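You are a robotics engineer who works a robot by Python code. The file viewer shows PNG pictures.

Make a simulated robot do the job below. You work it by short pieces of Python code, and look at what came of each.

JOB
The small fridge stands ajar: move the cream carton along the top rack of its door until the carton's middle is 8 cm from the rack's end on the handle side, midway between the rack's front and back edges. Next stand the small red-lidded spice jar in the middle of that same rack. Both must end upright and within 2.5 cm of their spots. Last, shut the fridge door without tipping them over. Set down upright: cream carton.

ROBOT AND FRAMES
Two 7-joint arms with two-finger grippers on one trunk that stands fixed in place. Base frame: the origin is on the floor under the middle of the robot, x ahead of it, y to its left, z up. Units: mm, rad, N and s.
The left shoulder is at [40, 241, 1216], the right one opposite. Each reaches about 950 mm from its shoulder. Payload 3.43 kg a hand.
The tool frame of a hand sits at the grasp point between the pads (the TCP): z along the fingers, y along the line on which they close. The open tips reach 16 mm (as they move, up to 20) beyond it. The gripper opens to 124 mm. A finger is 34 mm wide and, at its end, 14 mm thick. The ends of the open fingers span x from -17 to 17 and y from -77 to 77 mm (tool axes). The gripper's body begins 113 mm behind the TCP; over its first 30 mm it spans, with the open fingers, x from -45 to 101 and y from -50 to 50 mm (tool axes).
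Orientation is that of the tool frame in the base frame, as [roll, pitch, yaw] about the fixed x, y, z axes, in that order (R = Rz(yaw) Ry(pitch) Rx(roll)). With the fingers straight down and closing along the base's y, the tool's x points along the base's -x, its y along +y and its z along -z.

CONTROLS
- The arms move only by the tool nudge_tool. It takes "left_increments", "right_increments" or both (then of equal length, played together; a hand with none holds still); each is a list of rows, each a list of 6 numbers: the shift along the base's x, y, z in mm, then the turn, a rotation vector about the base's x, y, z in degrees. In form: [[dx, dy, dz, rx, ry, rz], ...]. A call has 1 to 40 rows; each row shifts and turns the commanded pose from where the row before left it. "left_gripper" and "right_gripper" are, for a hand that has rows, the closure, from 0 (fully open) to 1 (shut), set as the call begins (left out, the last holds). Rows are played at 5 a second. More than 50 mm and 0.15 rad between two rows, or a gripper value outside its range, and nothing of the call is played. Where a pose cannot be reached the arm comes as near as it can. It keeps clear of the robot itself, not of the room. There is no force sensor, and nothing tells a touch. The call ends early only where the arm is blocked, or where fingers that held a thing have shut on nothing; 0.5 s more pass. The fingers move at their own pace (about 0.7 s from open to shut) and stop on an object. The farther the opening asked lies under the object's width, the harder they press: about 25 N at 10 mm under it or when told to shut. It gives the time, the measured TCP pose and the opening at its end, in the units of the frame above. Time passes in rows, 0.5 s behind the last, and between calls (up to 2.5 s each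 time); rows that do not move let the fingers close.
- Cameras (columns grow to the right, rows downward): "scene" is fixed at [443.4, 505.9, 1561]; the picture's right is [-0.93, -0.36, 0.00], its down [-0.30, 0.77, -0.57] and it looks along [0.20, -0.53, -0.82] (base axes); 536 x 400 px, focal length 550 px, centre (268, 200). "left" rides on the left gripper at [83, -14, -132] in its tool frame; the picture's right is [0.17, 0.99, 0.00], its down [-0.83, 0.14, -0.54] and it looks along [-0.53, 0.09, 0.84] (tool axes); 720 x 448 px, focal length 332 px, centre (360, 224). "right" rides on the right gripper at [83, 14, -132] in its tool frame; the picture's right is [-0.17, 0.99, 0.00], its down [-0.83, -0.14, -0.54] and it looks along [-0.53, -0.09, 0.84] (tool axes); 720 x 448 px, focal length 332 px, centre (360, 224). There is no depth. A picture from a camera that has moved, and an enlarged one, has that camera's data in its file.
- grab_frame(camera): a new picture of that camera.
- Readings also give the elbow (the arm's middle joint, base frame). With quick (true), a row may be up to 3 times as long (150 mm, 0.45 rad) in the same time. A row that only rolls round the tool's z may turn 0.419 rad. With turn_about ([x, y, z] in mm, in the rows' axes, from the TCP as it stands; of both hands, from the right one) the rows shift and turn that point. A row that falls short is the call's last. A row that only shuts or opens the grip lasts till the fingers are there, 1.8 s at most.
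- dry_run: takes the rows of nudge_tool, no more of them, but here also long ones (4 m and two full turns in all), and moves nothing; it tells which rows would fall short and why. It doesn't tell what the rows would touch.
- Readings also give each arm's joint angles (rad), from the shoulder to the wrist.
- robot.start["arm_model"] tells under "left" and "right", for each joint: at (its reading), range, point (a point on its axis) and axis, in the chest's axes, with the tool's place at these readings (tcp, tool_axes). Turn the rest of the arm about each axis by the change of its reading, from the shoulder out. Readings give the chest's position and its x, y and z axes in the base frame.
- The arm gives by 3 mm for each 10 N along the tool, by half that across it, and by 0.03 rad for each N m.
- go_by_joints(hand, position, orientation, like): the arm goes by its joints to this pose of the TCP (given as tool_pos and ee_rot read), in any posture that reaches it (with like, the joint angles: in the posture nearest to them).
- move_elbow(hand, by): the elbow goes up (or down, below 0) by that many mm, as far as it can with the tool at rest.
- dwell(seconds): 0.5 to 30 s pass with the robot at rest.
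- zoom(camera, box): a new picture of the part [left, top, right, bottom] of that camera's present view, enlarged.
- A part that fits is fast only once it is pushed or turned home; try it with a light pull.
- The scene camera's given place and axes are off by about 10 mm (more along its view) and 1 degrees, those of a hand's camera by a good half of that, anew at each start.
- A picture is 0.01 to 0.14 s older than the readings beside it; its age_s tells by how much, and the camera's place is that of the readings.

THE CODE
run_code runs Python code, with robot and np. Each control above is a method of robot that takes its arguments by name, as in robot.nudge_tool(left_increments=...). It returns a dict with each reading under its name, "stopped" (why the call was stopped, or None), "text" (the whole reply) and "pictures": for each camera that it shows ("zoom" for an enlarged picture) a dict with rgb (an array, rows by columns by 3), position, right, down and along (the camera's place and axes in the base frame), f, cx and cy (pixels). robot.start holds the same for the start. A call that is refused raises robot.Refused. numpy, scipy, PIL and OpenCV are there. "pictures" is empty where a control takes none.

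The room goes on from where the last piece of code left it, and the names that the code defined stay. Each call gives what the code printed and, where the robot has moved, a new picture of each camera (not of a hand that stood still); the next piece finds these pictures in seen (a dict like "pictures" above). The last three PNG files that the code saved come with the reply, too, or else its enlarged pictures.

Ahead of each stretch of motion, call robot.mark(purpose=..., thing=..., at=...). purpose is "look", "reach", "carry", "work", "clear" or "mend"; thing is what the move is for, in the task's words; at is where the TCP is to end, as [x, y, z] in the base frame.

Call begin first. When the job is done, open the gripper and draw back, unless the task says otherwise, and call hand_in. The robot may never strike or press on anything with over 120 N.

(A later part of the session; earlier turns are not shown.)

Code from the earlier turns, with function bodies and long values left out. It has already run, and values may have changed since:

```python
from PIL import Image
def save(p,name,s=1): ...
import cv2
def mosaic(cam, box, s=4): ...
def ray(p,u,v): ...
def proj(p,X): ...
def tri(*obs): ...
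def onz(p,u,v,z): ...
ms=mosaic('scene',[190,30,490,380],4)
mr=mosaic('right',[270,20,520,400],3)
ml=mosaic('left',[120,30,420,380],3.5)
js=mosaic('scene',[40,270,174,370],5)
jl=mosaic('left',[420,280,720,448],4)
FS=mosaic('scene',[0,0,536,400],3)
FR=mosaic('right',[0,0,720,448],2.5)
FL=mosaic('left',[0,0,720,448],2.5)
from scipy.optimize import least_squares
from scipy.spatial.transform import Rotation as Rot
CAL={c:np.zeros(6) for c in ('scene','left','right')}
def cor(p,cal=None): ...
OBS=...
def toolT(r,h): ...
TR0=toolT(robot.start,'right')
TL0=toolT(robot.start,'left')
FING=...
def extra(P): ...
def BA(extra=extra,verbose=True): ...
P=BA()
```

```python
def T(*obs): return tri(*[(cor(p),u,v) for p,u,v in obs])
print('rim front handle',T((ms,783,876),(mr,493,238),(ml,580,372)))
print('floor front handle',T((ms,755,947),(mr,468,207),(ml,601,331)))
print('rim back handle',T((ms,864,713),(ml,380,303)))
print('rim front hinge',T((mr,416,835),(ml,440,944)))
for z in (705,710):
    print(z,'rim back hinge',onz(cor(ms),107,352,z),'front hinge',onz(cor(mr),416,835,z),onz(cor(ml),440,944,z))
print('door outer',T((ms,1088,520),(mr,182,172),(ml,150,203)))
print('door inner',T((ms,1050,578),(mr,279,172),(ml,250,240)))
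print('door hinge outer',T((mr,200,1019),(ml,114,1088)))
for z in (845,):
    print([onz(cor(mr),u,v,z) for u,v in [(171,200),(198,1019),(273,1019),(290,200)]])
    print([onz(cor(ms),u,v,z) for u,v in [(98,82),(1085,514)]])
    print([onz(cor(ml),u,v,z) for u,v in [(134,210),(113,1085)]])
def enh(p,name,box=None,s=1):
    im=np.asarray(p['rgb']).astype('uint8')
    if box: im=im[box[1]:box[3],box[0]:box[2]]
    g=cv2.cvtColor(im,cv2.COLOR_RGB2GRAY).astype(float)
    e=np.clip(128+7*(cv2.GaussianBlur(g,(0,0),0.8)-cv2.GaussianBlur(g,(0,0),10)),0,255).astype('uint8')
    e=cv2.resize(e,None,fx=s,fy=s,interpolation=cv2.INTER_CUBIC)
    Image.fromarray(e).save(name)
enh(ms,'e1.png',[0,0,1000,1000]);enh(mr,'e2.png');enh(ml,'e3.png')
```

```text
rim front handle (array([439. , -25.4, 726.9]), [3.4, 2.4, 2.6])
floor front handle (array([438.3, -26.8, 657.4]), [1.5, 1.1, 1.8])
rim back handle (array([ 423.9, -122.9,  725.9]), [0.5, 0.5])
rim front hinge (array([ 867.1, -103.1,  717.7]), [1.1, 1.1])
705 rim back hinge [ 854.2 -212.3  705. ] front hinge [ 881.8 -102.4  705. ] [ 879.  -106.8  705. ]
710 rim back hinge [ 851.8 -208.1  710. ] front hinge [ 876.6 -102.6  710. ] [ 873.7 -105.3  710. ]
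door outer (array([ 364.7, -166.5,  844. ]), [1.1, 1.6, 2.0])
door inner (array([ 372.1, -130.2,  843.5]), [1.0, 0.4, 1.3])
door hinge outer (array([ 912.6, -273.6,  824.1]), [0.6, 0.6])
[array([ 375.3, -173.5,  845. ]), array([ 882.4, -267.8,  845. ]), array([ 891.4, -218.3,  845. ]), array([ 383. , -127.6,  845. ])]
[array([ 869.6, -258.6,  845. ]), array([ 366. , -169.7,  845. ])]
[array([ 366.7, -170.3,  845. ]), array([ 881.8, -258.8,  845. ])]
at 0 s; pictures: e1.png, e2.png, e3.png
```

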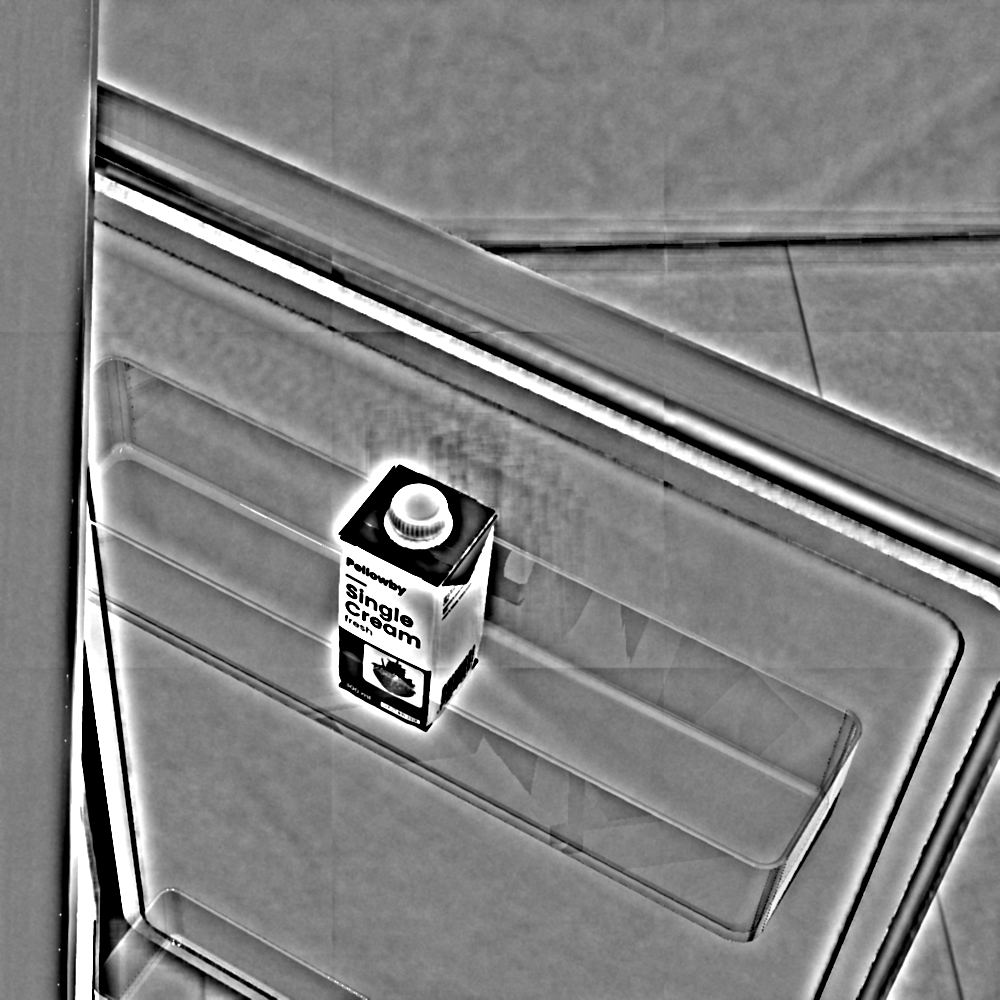

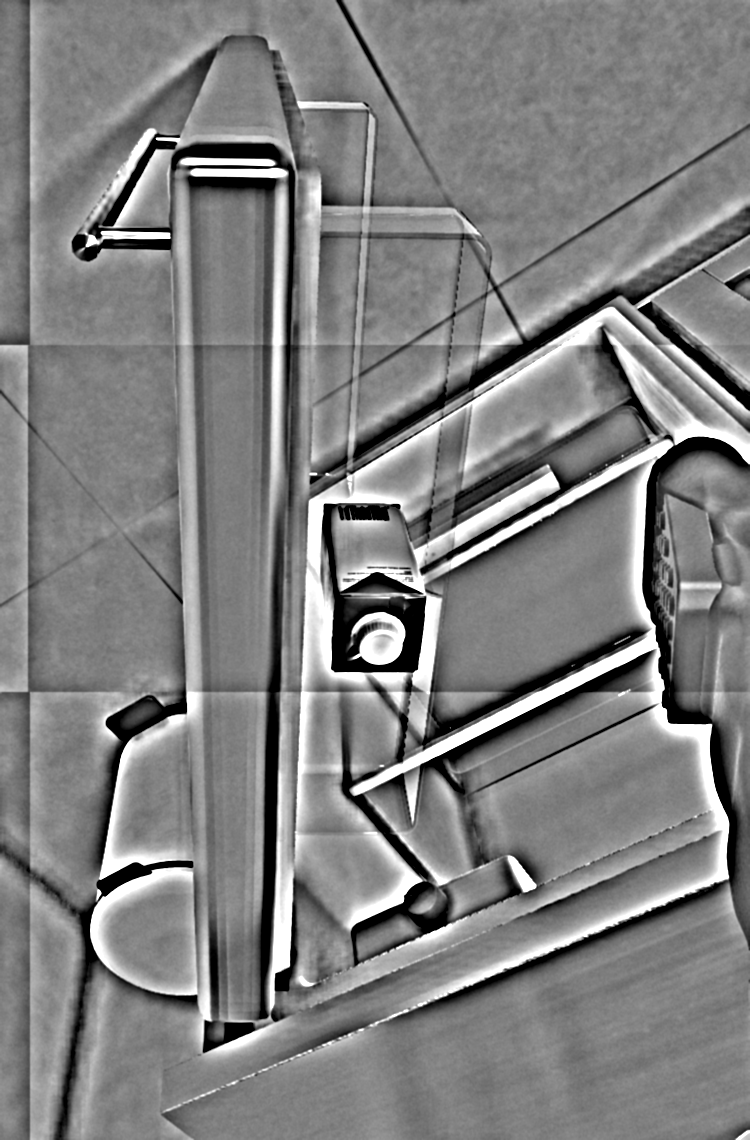

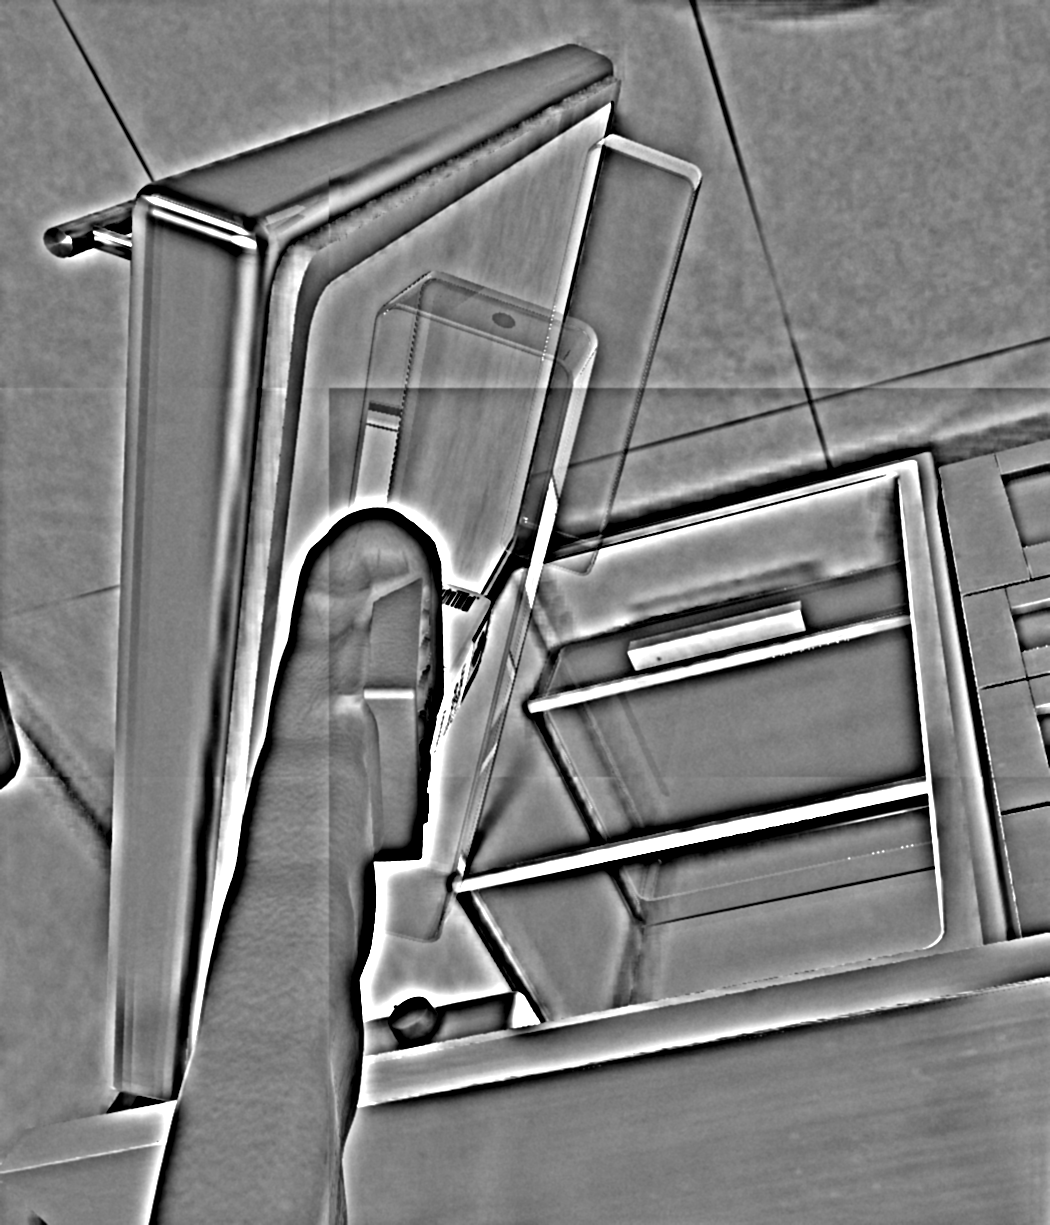

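```python
def fitbox(E,x0):
    def res(x):
        a,s0,s1,n0,n1,z0,z1=x; V=dict(s0=s0,s1=s1,n0=n0,n1=n1,z0=z0,z1=z1)
        ax=dict(s=np.array([np.cos(a),np.sin(a),0]),n=np.array([-np.sin(a),np.cos(a),0]),z=np.array([0,0,1.]))
        r=[]
        for p,k1,k2,pts in E:
            Q=V[k1]*ax[k1[0]]+V[k2]*ax[k2[0]]; dl=ax[[c for c in 'snz' if c not in (k1[0],k2[0])][0]]
            for u,v in pts:
                o,d=ray(cor(p),u,v); m=np.cross(d,dl); r.append((Q-o)@m/np.linalg.norm(m))
        return r
    s=least_squares(res,x0,loss='soft_l1'); print(np.round(s.fun,1)); return s.x
E=[(ms,'n0','z1',[(200,392),(600,590),(800,688)]),(ms,'n1','z1',[(150,550),(500,736),(700,840)]),(ms,'n1','z0',[(150,630),(500,817),(700,926)]),
(ms,'s0','z1',[(830,783),(800,843)]),(ms,'s1','z1',[(95,368)]),
(mr,'s0','z0',[(340,206),(440,207)]),(mr,'s0','z1',[(340,235),(440,236)]),(mr,'n1','z1',[(485,300),(441,600),(420,790)]),(mr,'s1','z1',[(320,833),(390,834)]),
(ml,'s0','z0',[(470,283),(560,317)]),(ml,'s0','z1',[(440,324),(540,359)]),(ml,'n0','z1',[(370,370),(353,480)]),(ml,'n1','z0',[(588,385),(570,460)]),(ml,'s1','z1',[(400,936)]),(ml,'n1','z1',[(447,910)])]
bx=fitbox(E,[-0.175,438,870,-48,50,652,722]); print(np.degrees(bx[0]),bx[1:].round(1))
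a=bx[0]; es=np.array([np.cos(a),np.sin(a),0]); en=np.array([-np.sin(a),np.cos(a),0]); ez=np.array([0,0,1.])
def snz(X): return np.round([np.dot(X,es),np.dot(X,en),X[2]],1)
def W(s,n,z): return s*es+n*en+z*ez
for k in ['A','B','C','D','Cb','Bb','cap','htop']: print(k,snz(P[k]))
print([snz(onz(cor(mr),u,v,840)) for u,v in [(171,200),(198,1019),(273,1019),(290,200)]])
print('gasket',[snz(onz(cor(mr),u,v,825)) for u,v in [(321,200),(292,960)]])
print('gasket',snz(T((ms,1010,615),(ml,305,255))[0]))
# jar
for z in (905,910): print(onz(cor(js),416,378,z),onz(cor(jl),186,252,z))
for p,pp in ((js,[(226,222),(398,186)]),(jl,[(203,468),(301,456)])):
    print(np.linalg.norm(onz(cor(p),*pp[0],1009)-onz(cor(p),*pp[1],1009)))
print('counter edge',[onz(cor(FS),u,v,909.6) for u,v in [(641,39),(612,1199)]],[onz(cor(FL),u,v,909.6) for u,v in [(560,866),(1200,745),(1790,636)]])
print('mug rim',[onz(cor(FS),u,v,1005) for u,v in [(65,1137),(150,1195)]])
```

```text
[-0.1  0.4  0.3 -0.5  0.7  0.4  0.  -0.4  0.3  1.3  3.6  0.6  0.8  1.2
 -0.6 -0.3 -0.1 -2.7  0.  -0.  -0.5  0.1 -1.1 -2.2 -2.4 -0.1 -0.4 -0.3
  0.2 -0.1  1.3]
-10.499451067791709 [438.2 867.7 -44.4  54.7 652.7 721.2]
A [679.5 -20.  772.2]
B [626.1 -20.4 772. ]
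C [625.9  31.1 772.2]
D [679.5  31.8 772.3]
Cb [626.   30.9 654.3]
Bb [626.3 -20.4 653.8]
cap [652.4   4.3 784.4]
htop [ 424.6 -141.7  817.5]
[array([ 401.5, -102.6,  840. ]), array([ 923.5, -102.9,  840. ]), array([923.4, -52. , 840. ]), array([400.7, -55.5, 840. ])]
gasket [array([403.2, -42.2, 825. ]), array([881.1, -39.9, 825. ])]
gasket [395.7 -47.2 825.5]
[700.2 344.2 905. ] [708.6 350.5 905. ]
[698.2 345.4 910. ] [702.7 347.1 910. ]
36.6296328127924
37.03079799302198
counter edge [array([ 879.6, -287.2,  909.6]), array([578.4, 365.4, 909.6])] [array([787.8, -84.5, 909.6]), array([593.3, 332.2, 909.6]), array([450.5, 643.2, 909.6])]
mug rim [array([ 737.8,  437.1, 1005. ]), array([ 700.2,  442.2, 1005. ])]
at 0 s; pictures: none, as the robot has not moved
```

```python
from scipy.spatial.transform import Slerp
from scipy.interpolate import PchipInterpolator
def ori(az,tilt=0):
    # tool x (camera side) toward azimuth az; fingers tilted from straight down toward az by tilt
    a=np.radians(az);t=np.radians(tilt);h=np.array([np.cos(a),np.sin(a),0])
    z=h*np.sin(t)-ez*np.cos(t);x=h*np.cos(t)+ez*np.sin(t)
    return Rot.from_matrix(np.array([x,np.cross(z,x),z]).T)
CMD={h:(np.array(robot.start[h+'_tool_pos'],float),Rot.from_euler('xyz',robot.start[h+'_ee_rot'])) for h in ('left','right')}
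def rows_from(poses):
    return [list(map(float,np.r_[b[0]-a[0],np.degrees((b[1]*a[1].inv()).as_rotvec())])) for a,b in zip(poses[:-1],poses[1:])]
def path(start,wps,v=40,w=0.13,nmin=3):
    Ps=[start]+[(np.array(p,float),r) for p,r in wps]
    d=[max(np.linalg.norm(b[0]-a[0])/v,(b[1]*a[1].inv()).magnitude()/w,1e-3) for a,b in zip(Ps[:-1],Ps[1:])]
    t=np.r_[0,np.cumsum(d)]
    f=PchipInterpolator(t,np.array([p for p,_ in Ps])); sl=Slerp(t,Rot.concatenate([r for _,r in Ps]))
    n=max(nmin,int(np.ceil(t[-1]))+3)
    while True:
        k=np.arange(n); sp=np.minimum(1,np.minimum(k+0.7,n-k-0.3)/3.2); u=np.clip(np.r_[0,np.cumsum(sp)]/sp.sum()*t[-1],0,t[-1])
        poses=[(f(x),sl(x)) for x in u]; R=np.array(rows_from(poses))
        if np.linalg.norm(R[:,:3],axis=1).max()<49 and np.linalg.norm(R[:,3:],axis=1).max()<8.5: return poses
        n+=1
LAST=[robot.start]
def play(h,poses,grip=None):
    rows=rows_from(poses); kw={h+'_increments':rows}
    if grip is not None: kw[h+'_gripper']=float(np.clip(1-grip/124,0,1))
    r=robot.nudge_tool(**kw); CMD[h]=poses[-1]; LAST[0]=r; report(r,h); return r
def report(r,h):
    Rm=Rot.from_euler('xyz',r[h+'_ee_rot'])
    print(h,'t',r['t'],'stopped',r['stopped'],'pos',r[h+'_tool_pos'],'err',np.round(np.array(r[h+'_tool_pos'])-CMD[h][0],1),np.degrees((Rm*CMD[h][1].inv()).as_rotvec()).round(2),'open',r[h+'_opening'],'elbow',r[h+'_elbow'],r[h+'_joint angles'])
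def go(h,wps,grip=None,**k): return play(h,path(CMD[h],wps,**k),grip)
def grip(h,mm): return play(h,[CMD[h],CMD[h]],mm)
def dry(h,wps):
    r=robot.dry_run(**{h+'_increments':rows_from([CMD[h]]+[(np.array(p,float),q) for p,q in wps])}); print(r['text'])
AN=90+np.degrees(a)
Rc=ori(AN)
dry('right',[(W(652.7,5.4,870),Rc),(W(652.7,5.4,750),Rc),(W(519,5.2,760),Rc),(W(519,5.2,900),Rc)])
Rj=ori(0,40);Rp=ori(-75,40)
dry('left',[((630,345,1060),Rj),((700,345,972),Rj),((690,340,1040),Rj),(W(630,60,900),Rp),(W(653,5,800),Rp),(W(653,5,714),Rp)])
```

```text
every row is in reach
every row is in reach
at 0 s; pictures: scene
```

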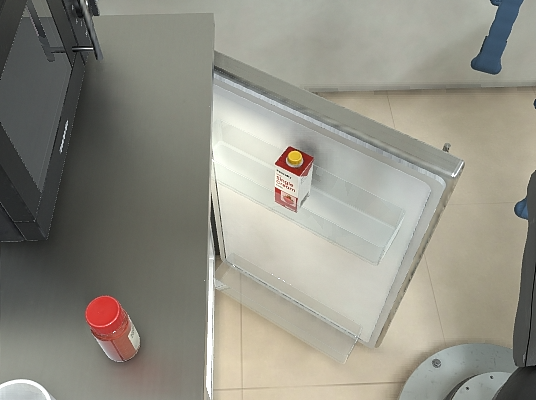

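```python
robot.mark(purpose='reach',thing='cream carton',at=W(652.7,5.4,745).round().tolist())
r1=go('right',[(W(630,5,950),ori(AN+10)),(W(652.7,5.4,850),Rc)],grip=90)
def snap(cam,box,s,name):
    p=mosaic(cam,box,s);p['cam']=cam;save(p,name+'.png');return p
R1=snap('right',[0,0,720,448],2,'R1')
S1=snap('scene',[150,0,480,280],3,'S1')
```

```text
right t 4.2 stopped None pos [642.6, -114.1, 851.0] err [-0.2 -0.5  1. ] [-0.21  0.13 -0.03] open 89.7 elbow [385.7, -324.4, 1122.3] [1.297, 0.314, -1.417, 1.105, -2.412, 1.834, -1.187]
at 4 s; pictures: scene, right, R1.png, S1.png
```

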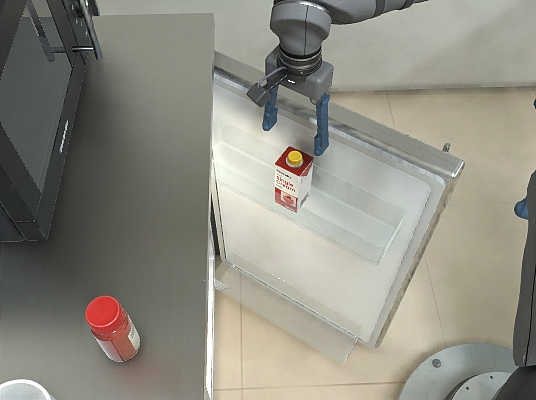

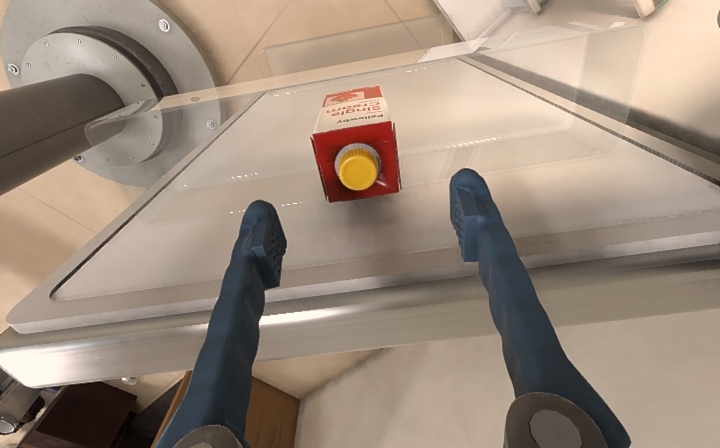

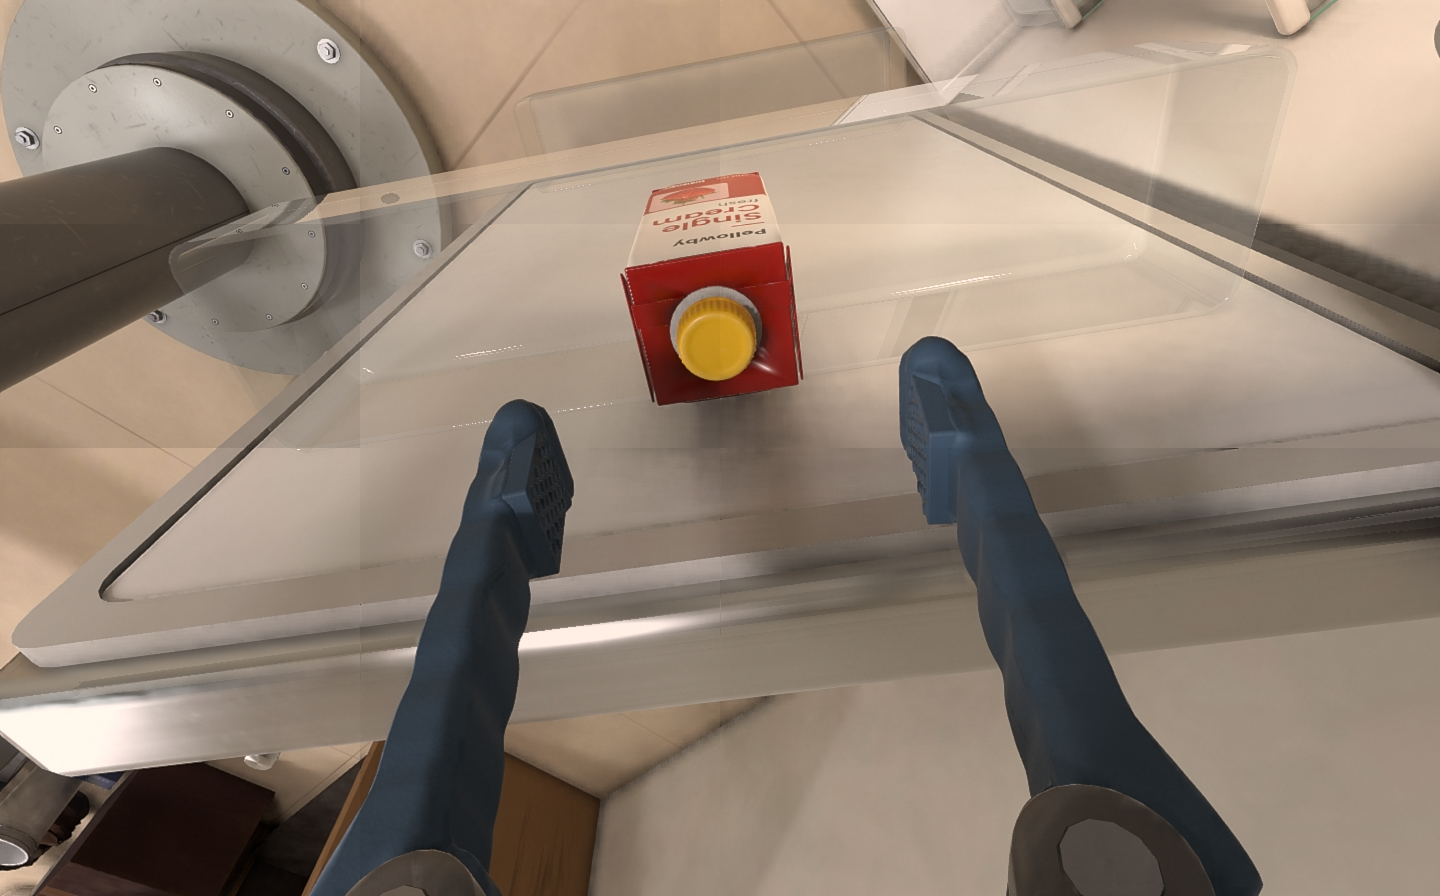

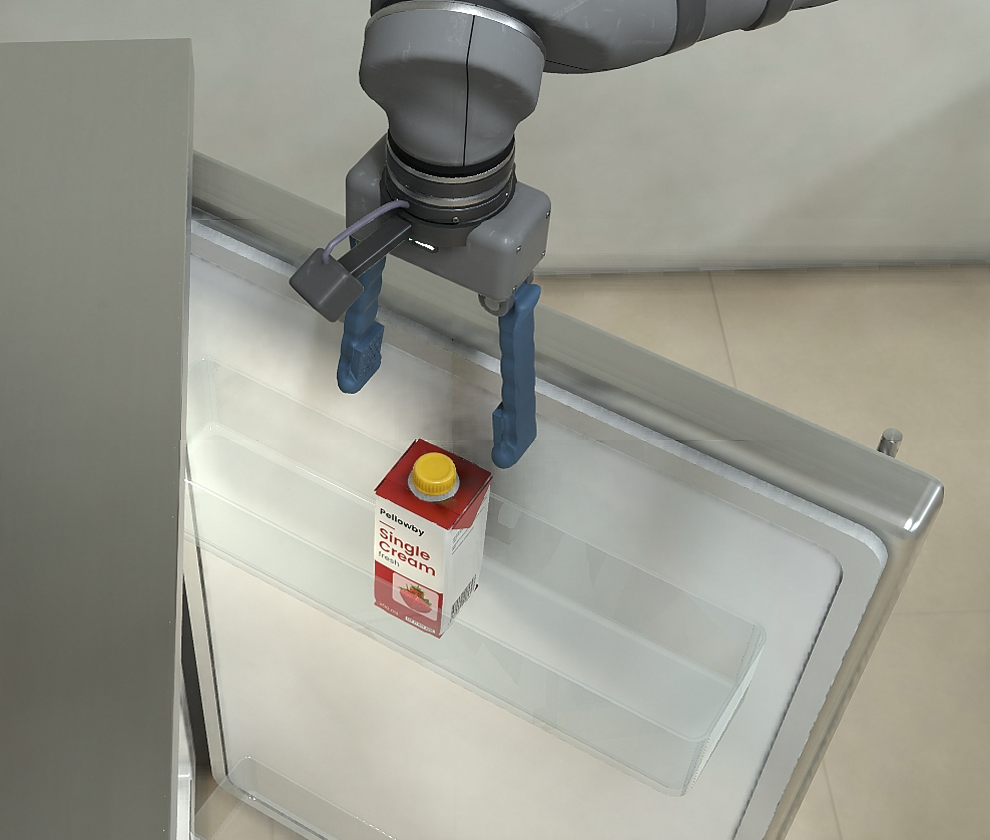

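```python
new={'cap':(716,346),'A':(801,385),'B':(655,406),'C':(623,269),'D':(785,241),'Cb':(652,190)}
for k,v in new.items():
    print(k,proj(cor(R1),P[k]).round(1),v); OBS[k].append((R1,*v))
OBS['bolt1']=[(R1,329,50),(FL,918,32)]
OBS['bolt2']=[(R1,421,248),(FS,1311,1088)]
P=BA()
E+=[(R1,'s1','z1',[(1288,100),(1248,260)]),(R1,'s0','z1',[(190,305),(270,430)]),(R1,'n1','z1',[(420,204),(1150,72)]),(R1,'n0','z1',[(600,410),(1000,346)])]
bx=fitbox(E,bx); print(np.degrees(bx[0]),bx[1:].round(1))
a=bx[0]; es=np.array([np.cos(a),np.sin(a),0]); en=np.array([-np.sin(a),np.cos(a),0])
for k in ['A','B','C','D','Cb','Bb','cap','htop']: print(k,snz(P[k]))
print(snz(r1['right_tool_pos']))
```

```text
cap [716.5 329.7] (716, 346)
A [802.5 367.2] (801, 385)
B [656.8 390. ] (655, 406)
C [622.1 251.1] (623, 269)
D [786.5 221. ] (785, 241)
Cb [651.2 177.6] (652, 190)
cost 15.381330504254004 {'scene': [3.35, -5.27, -1.16, 0.74, -0.58, -0.94], 'left': [-6.92, -4.16, 1.2, 0.41, -0.57, 0.18], 'right': [-1.2, -1.95, -6.67, -0.34, 0.35, 0.33]} [[-27.3  62.3  -7.2]
 [  0.2  62.2  -7.6]]
htop [ 388.8 -217.5  820. ] [1.2 1.2 4.3] [[0.2, -0.2], [-0.1, -0.1], [0.1, 0.3]]
cap [ 640.4 -116.6  786.4] [0.5 1.  3.8] [[0.6, 3.3], [-0.3, 0.8], [-0.0, 0.1]]
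A [ 662.2 -146.3  775. ] [0.6 0.8 3.6] [[0.6, -1.6], [-1.1, 0.2], [-0.1, -0.4]]
B [ 609.3 -136.2  774.9] [0.6 0.8 3.6] [[0.2, -1.4], [-0.1, 0.5], [0.1, -0.2]]
C [619.4 -85.4 774.8] [0.6 1.  3.6] [[-2.5, -1.8], [-0.6, 0.2], [-0.2, 0.2]]
D [671.9 -94.8 775.1] [0.6 1.  3.6] [[-2.0, 0.7], [-0.7, -0.0], [-0.1, -0.1]]
Cb [619.4 -85.7 656.8] [0.6 1.  4. ] [[-0.4, -0.2], [0.5, -0.3], [0.4, 0.6], [-0.0, -0.1]]
Bb [ 609.6 -136.2  657.4] [0.9 1.  4.5] [[2.5, -2.9], [0.7, -1.2]]
ctr [ 876.7 -289.1  913. ] [3.1 2.  4. ] [[0.0, 0.9], [-0.1, -0.1], [-0.1, 0.3]]
T1 [681.6 105.6   0. ] [2.6 3.  1. ] [[-1.9, 0.3], [1.0, 0.2], [-1.4, -1.2]]
T2 [ 387.6 -689.5    0. ] [2.7 3.7 1. ] [[-0.1, -0.0], [0.0, 0.0]]
T3 [435.6 650.   -0. ] [3.4 4.1 1. ] [[0.6, 0.3], [-0.7, -0.4]]
T5 [ 6.2130e+02 -1.2049e+03  7.0000e-01] [4.5 7.  5. ] [[-0.7, 1.9], [-0.4, 0.2]]
h1 [579.6 382.7 400.4] [3.8 5.2 9.6] [[0.2, 0.5], [-0.0, -0.6]]
h2 [496.  563.7 404.6] [3.4 6.7 9.2] [[-0.3, -0.9], [0.1, 1.3]]
h3 [575.9 380.  511.9] [3.4 4.6 7.7] [[0.0, 0.1], [-0.0, -0.2]]
h4 [494.7 562.9 511.1] [3.3 6.1 7.5] [[-0.3, -0.7], [0.0, 1.0]]
h5 [577.7 382.1 653.4] [3.1 4.  5.9] [[0.0, 0.0], [-0.0, -0.0]]
d1 [872.3 134.3 196.8] [ 9.3  3.9 16.8] [[0.2, 0.7], [-0.0, -0.8]]
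d2 [851.8 125.9 173.1] [ 9.   3.9 17.2] [[-0.1, -0.4], [0.0, 0.4]]
mw [863.7 258.  926.3] [2.5 2.3 3.7] [[-0.0, 0.4], [0.1, 0.5], [-0.2, -0.5]]
mwh [959.4 -44.8 968.1] [3.  1.8 3.7] [[0.8, -0.8], [-0.5, 0.4], [1.0, -0.1]]
lid [ 698.3  343.2 1012. ] [2.5 2.3 3.8] [[0.6, 1.6], [-0.5, 0.5]]
fl [714.6 253.2  21.2] [ 7.1  5.6 19.9] [[0.0, 0.0], [-0.0, -0.0]]
knob [ 881.9 -108.7  776. ] [6.2 1.8 6.1] [[0.0, -0.6], [0.1, 0.5]]
bolt1 [231.   91.8  73.8] [2.8 2.5 8.7] [[0.1, 0.5], [0.9, 0.3]]
bolt2 [ 201.3 -143.4   77.1] [ 4.3  2.4 10.9] [[0.2, -0.5], [1.7, -1.1]]
[-0.1  0.6  0.5  0.3  1.5  1.3  0.1 -0.3  0.4  1.1  3.5 -0.4  0.3  0.7
 -0.6 -0.3 -0.6 -3.  -0.2 -0.5 -0.9 -0.1 -1.2 -1.7 -1.9 -0.1 -0.4 -0.1
  0.4 -0.5  1.6  2.3  1.2  0.8  0.4 -1.  -0.8 -1.5  0.5]
-10.685016458484519 [436.  864.6 -44.1  54.4 655.7 725.4]
A [677.9 -21.  775. ]
B [623.9 -20.9 774.9]
C [624.5  30.9 774.8]
D [677.8  31.4 775.1]
Cb [624.5  30.6 656.8]
Bb [624.2 -20.8 657.4]
cap [650.9   4.2 786.4]
htop [ 422.4 -141.7  820. ]
[652.6   7.  851. ]
at 4 s; pictures: none, as the robot has not moved
```

```python
AN=90+np.degrees(a); Rc=ori(AN)
robot.mark(purpose='reach',thing='cream carton',at=W(651,5.1,744).round().tolist())
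go('right',[(W(651,5.3,744),Rc)],v=30)
r2=grip('right',44)
```

```text
right t 6.2 stopped None pos [638.7, -114.5, 744.8] err [-2.   1.   0.8] [-0.09  0.17  0.15] open 89.7 elbow [370.2, -295.7, 1064.1] [1.131, 0.239, -1.391, 0.929, -2.45, 1.646, -1.194]
right t 7.2 stopped None pos [638.6, -114.8, 744.7] err [-2.1  0.7  0.7] [-0.2   0.19  0.21] open 55.2 elbow [370.2, -295.7, 1064.1] [1.131, 0.239, -1.391, 0.929, -2.45, 1.646, -1.194]
at 7 s; pictures: scene, right
```

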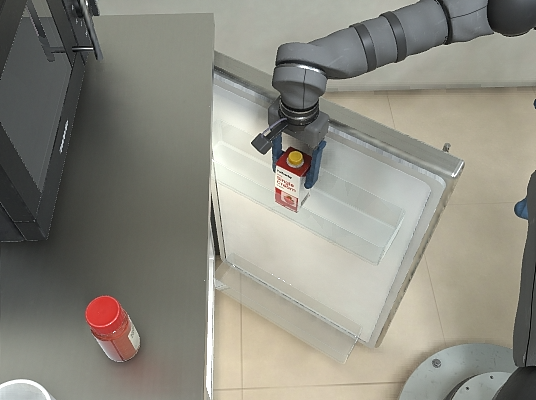

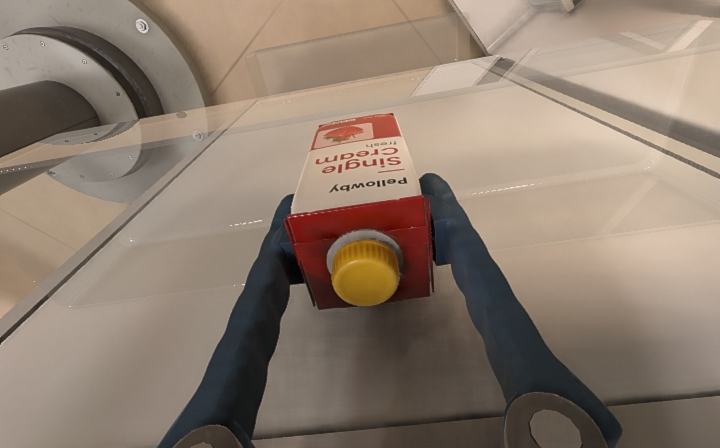

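```python
robot.mark(purpose='carry',thing='cream carton',at=W(517,5.2,744).round().tolist())
r3=go('right',[(W(648,5.2,758),Rc),(W(585,5.2,762),Rc),(W(520,5.2,757),Rc),(W(517,5.2,743.5),Rc)],v=18)
print(snz(r3['right_tool_pos']))
R3=snap('right',[0,0,720,448],2,'R3')
S3=snap('scene',[190,30,490,290],4,'S3')
```

```text
right t 10.0 stopped None pos [509.7, -90.1, 745.3] err [0.7 0.6 1.8] [-0.22  0.08  0.21] open 55.2 elbow [342.9, -373.7, 1050.8] [1.068, 0.45, -1.492, 1.555, -2.545, 1.714, -0.791]
[517.6   6.  745.3]
at 10 s; pictures: scene, right, R3.png, S3.png
```

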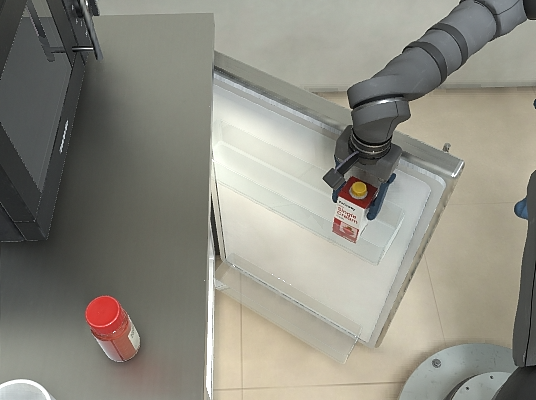

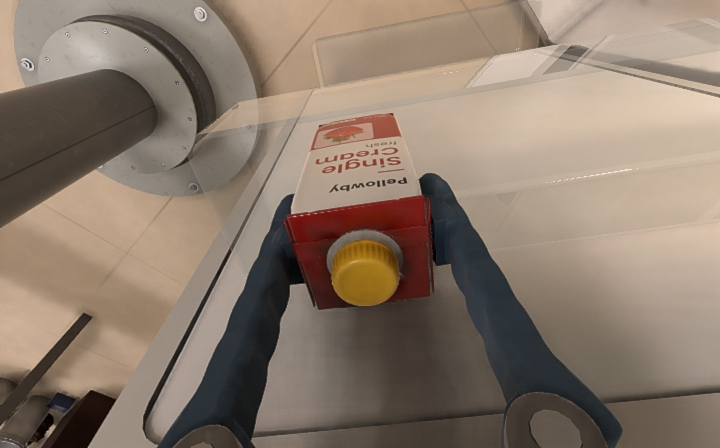

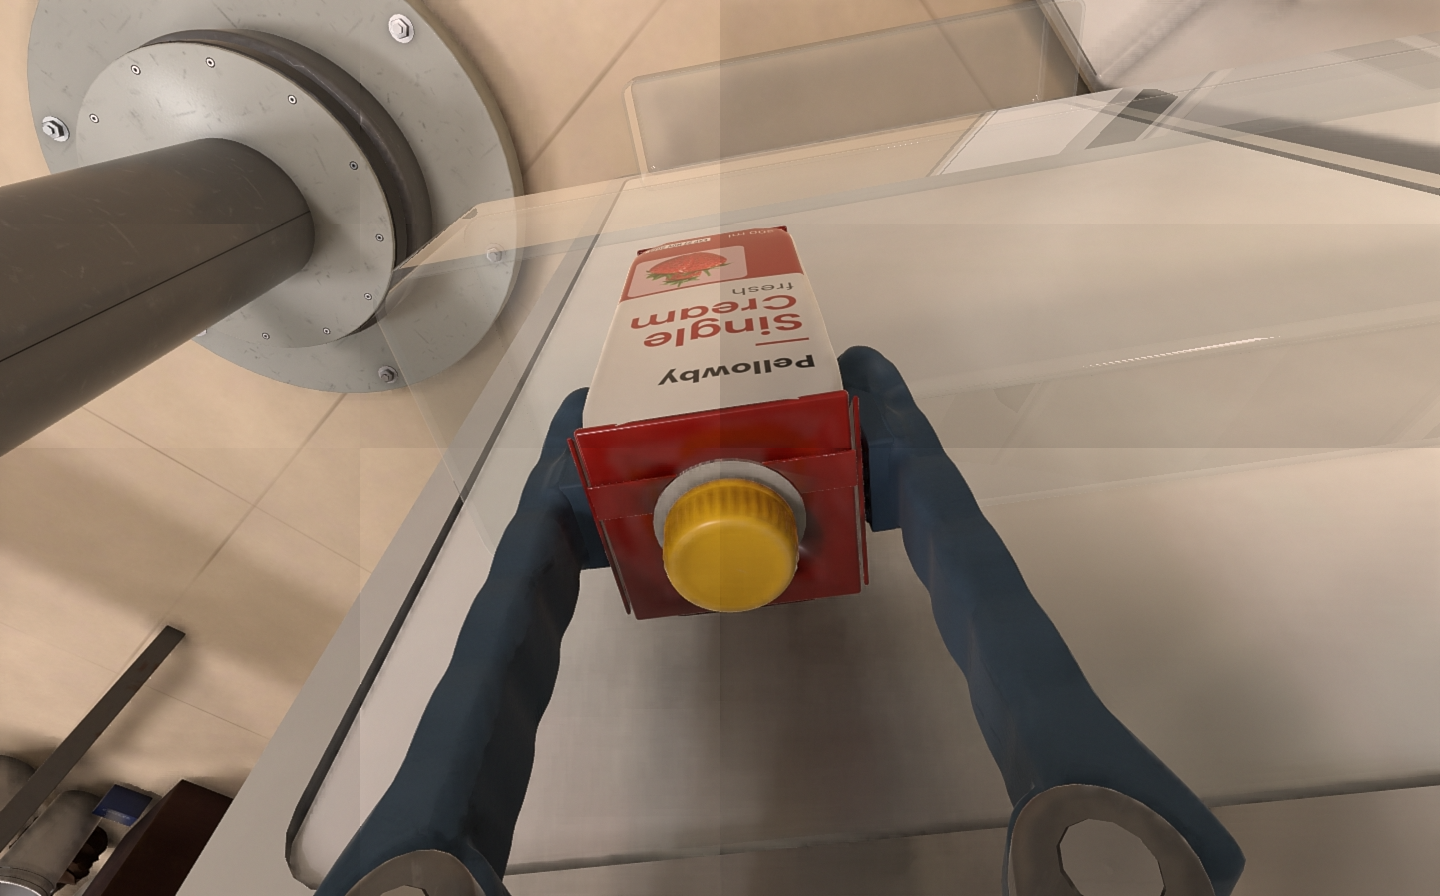

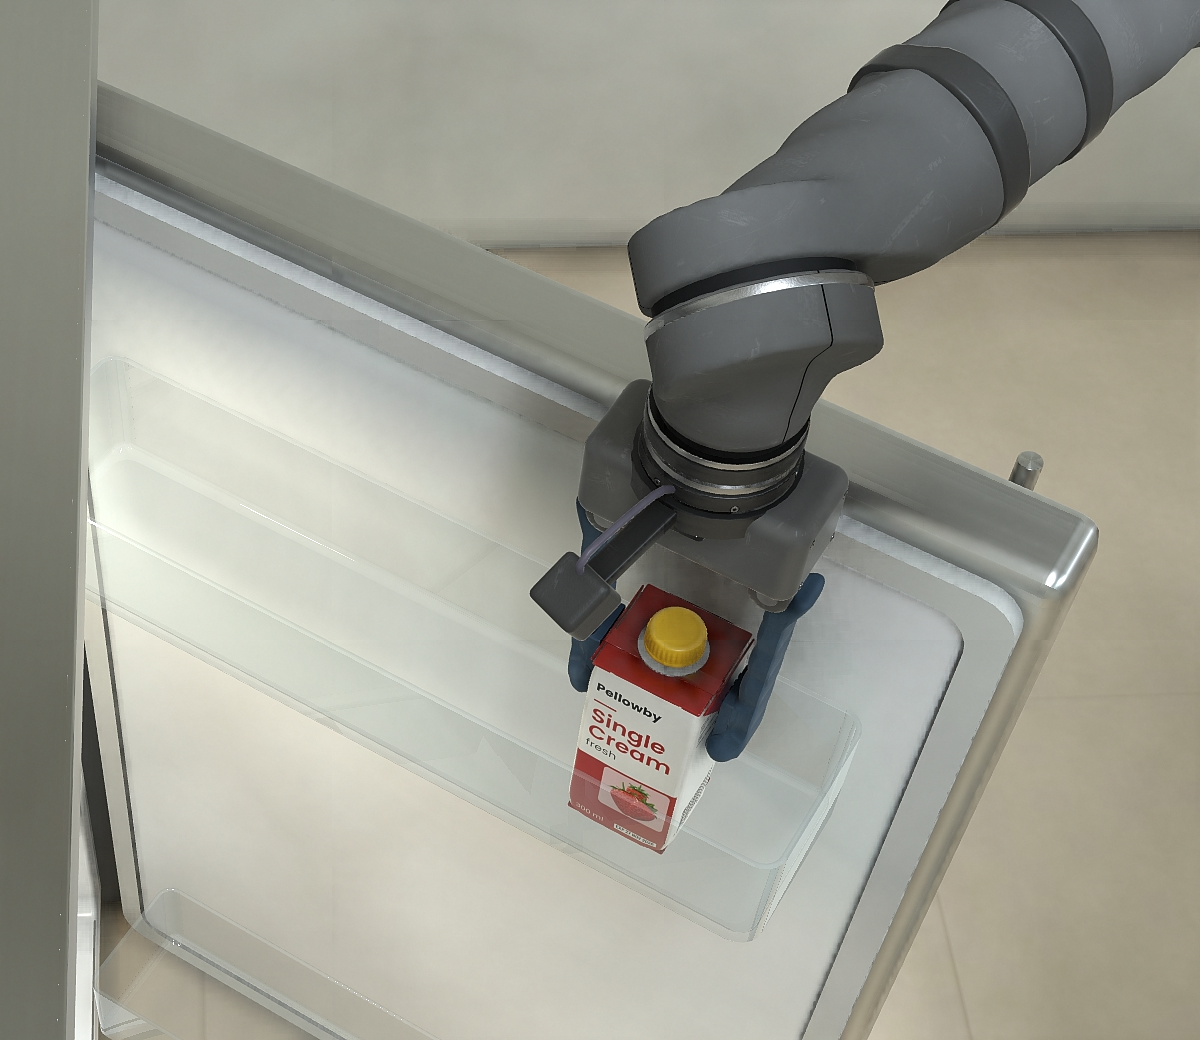

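```python
c=T((S3,676,630),(R3,731,566)); print(c,snz(c[0]))
dry('right',[(W(517,5,890),Rc),(W(495,-160,915),ori(72,35)),(W(485,-160,795),ori(70,65)),((520,-20,795),ori(52,65)),((690,160,795),ori(32,65))])
if abs(snz(c[0])[0]-517)<8:
    robot.mark(purpose='clear',thing='cream carton',at=W(495,-160,915).round().tolist())
    grip('right',85)
    r4=go('right',[(W(517,5.2,830),Rc),(W(515,-5,900),ori(AN,3)),(W(508,-70,925),ori(76,17)),(W(495,-160,915),ori(72,35))],v=36)
    S4=snap('scene',[190,30,490,290],4,'S4')
```

```text
(array([510.7, -92.9, 786. ]), [0.7, 0.7]) [519.1   3.4 786. ]
every row is in reach
right t 10.8 stopped None pos [509.8, -89.9, 745.5] err [0.8 0.8 2. ] [-0.22  0.08  0.21] open 84.3 elbow [342.9, -373.7, 1050.8] [1.07, 0.45, -1.492, 1.555, -2.545, 1.714, -0.791]
right t 13.8 stopped None pos [457.7, -249.2, 915.1] err [ 0.9 -0.2  0.1] [ 0.06  0.16 -0.15] open 84.3 elbow [147.9, -584.8, 1132.4] [0.757, 1.264, -0.927, 2.07, -1.827, 1.216, -0.953]
at 14 s; pictures: scene, right, S4.png
```

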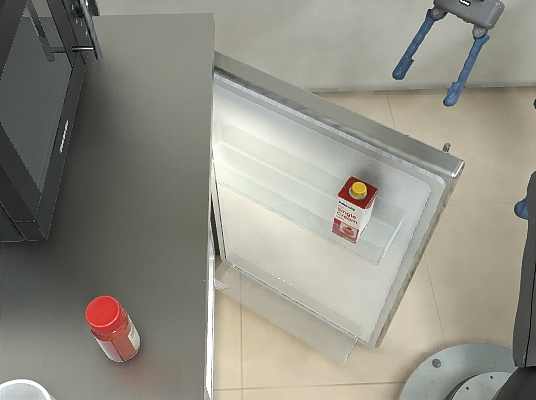

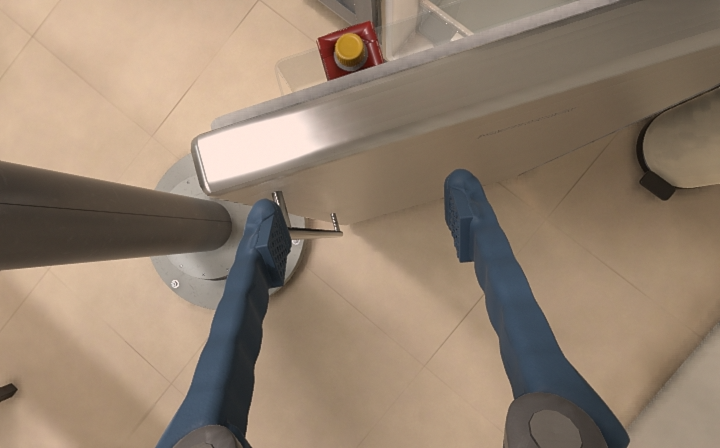

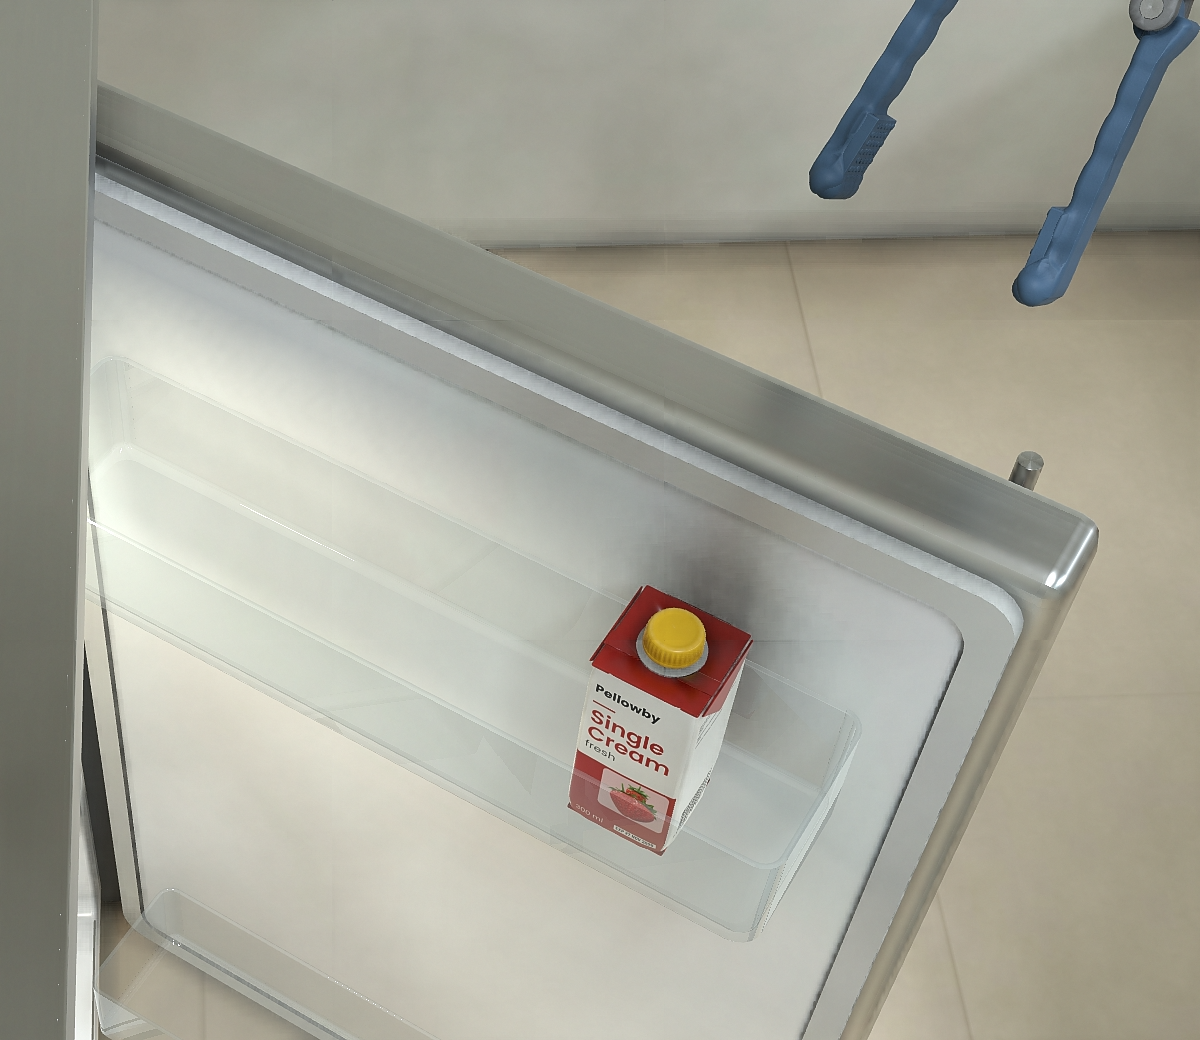

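```python
print('kettle',onz(cor(FL),1275,1085,925),'red thing',onz(cor(FL),1745,1075,913))
Rj=ori(-12,35); Rp=ori(-76,35)
J=np.array([698.3,343.2,972]); zj=Rj.as_matrix()[:,2]
wps=[((470,230,1150),ori(265,12)),((600,335,1095),ori(335,31)),(J-95*zj,Rj)]
ps=path(CMD['left'],wps,w=0.14); print(len(ps))
d=robot.dry_run(left_increments=rows_from(ps+[(J,Rj),(J+[-5,0,40],Rj),(W(600,150,980),ori(-55,35)),(W(650,20,830),Rp),(W(650,5,716),Rp)]))
print(d['text'])
if 'every row is in reach' in d['text']:
    robot.mark(purpose='reach',thing='red-lidded spice jar',at=J.round().tolist())
    r5=play('left',ps,grip=80)
    L5=snap('left',[0,0,720,448],2,'L5')
    S5=snap('scene',[0,150,300,400],3,'S5')
```

```text
kettle [965.5 533.1 925. ] red thing [897.1 953.5 913. ]
26
every row is in reach
left t 19.3 stopped None pos [645.5, 354.4, 1051.5] err [ 0.5 -0.1  1.7] [0.05 0.16 0.1 ] open 79.9 elbow [232.1, 555.8, 1180.9] [1.319, 1.093, -1.136, 1.773, -2.33, 1.478, 0.024]
at 19 s; pictures: scene, left, L5.png, S5.png
```

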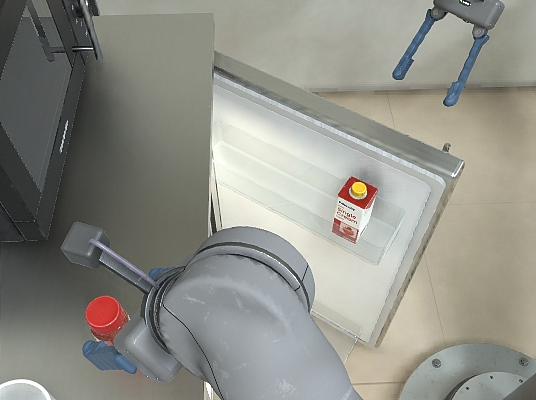

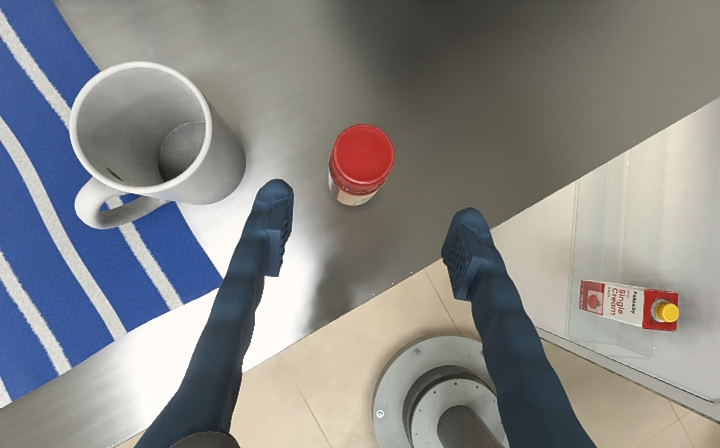

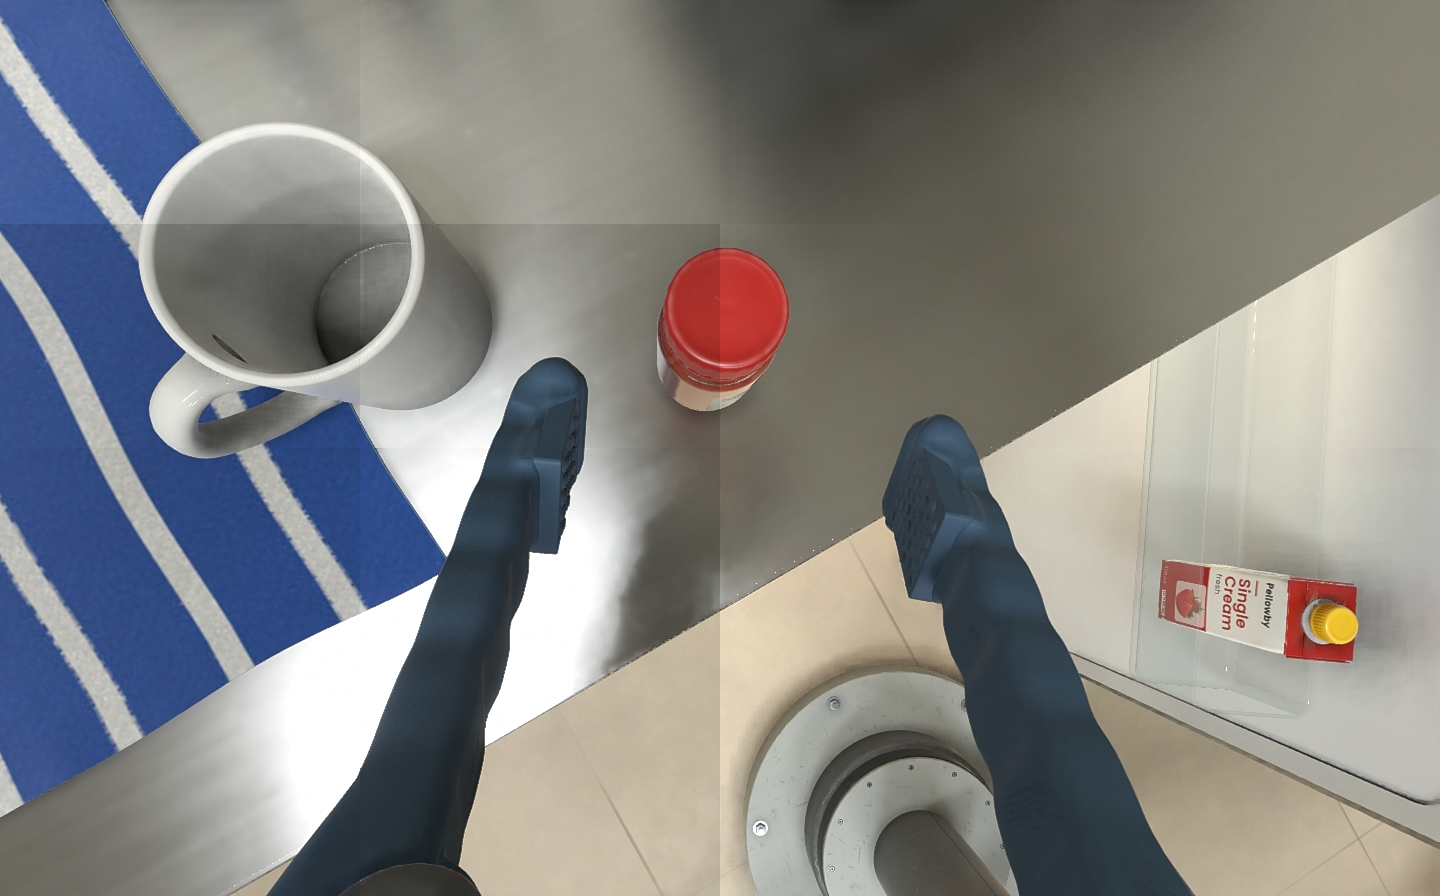

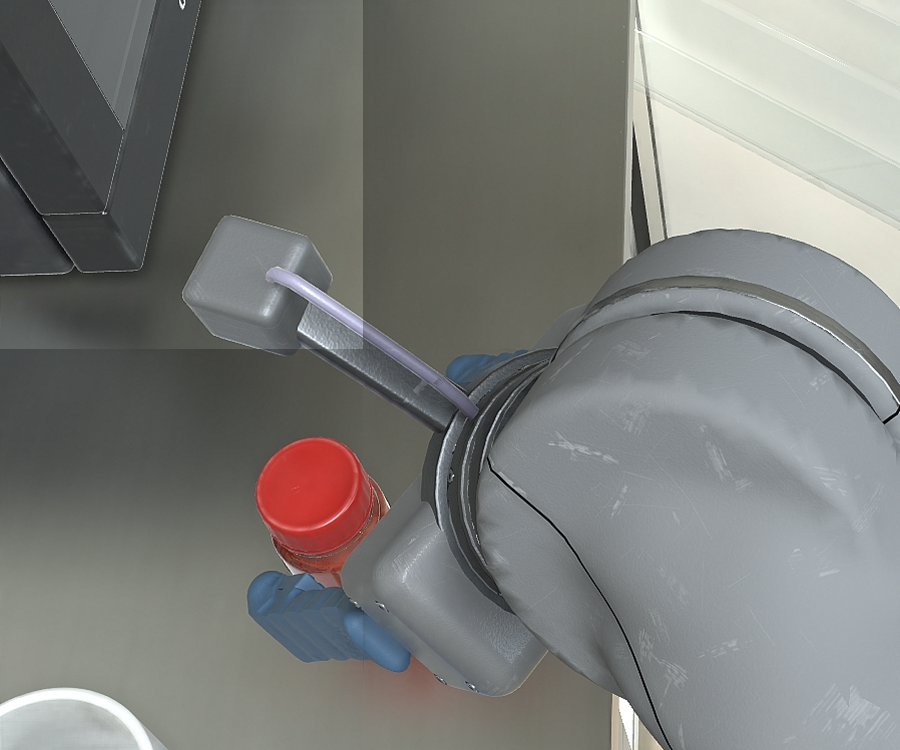

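```python
print(proj(cor(L5),P['lid']))
OBS['lid'].append((L5,727,307))
OBS['bolt1']+=[(L5,760,828),(R3,401,27)]
OBS['bolt2']+=[(R3,494,255)]
OBS['cap2']=[(S4,676,630),(L5,1340,626)]
OBS['Cb2']=[(S4,662,855),(L5,1159,618)]
OBS['Db2']=[(S4,568,805),(L5,1163,560)]
print(proj(cor(L5),P['bolt1']),proj(cor(L5),P['bolt2']))
```

```text
[753.34999193 285.42759585]
[846.34211343 702.88751204] [980.58322561 706.4190875 ]
at 19 s; pictures: none, as the robot has not moved
```

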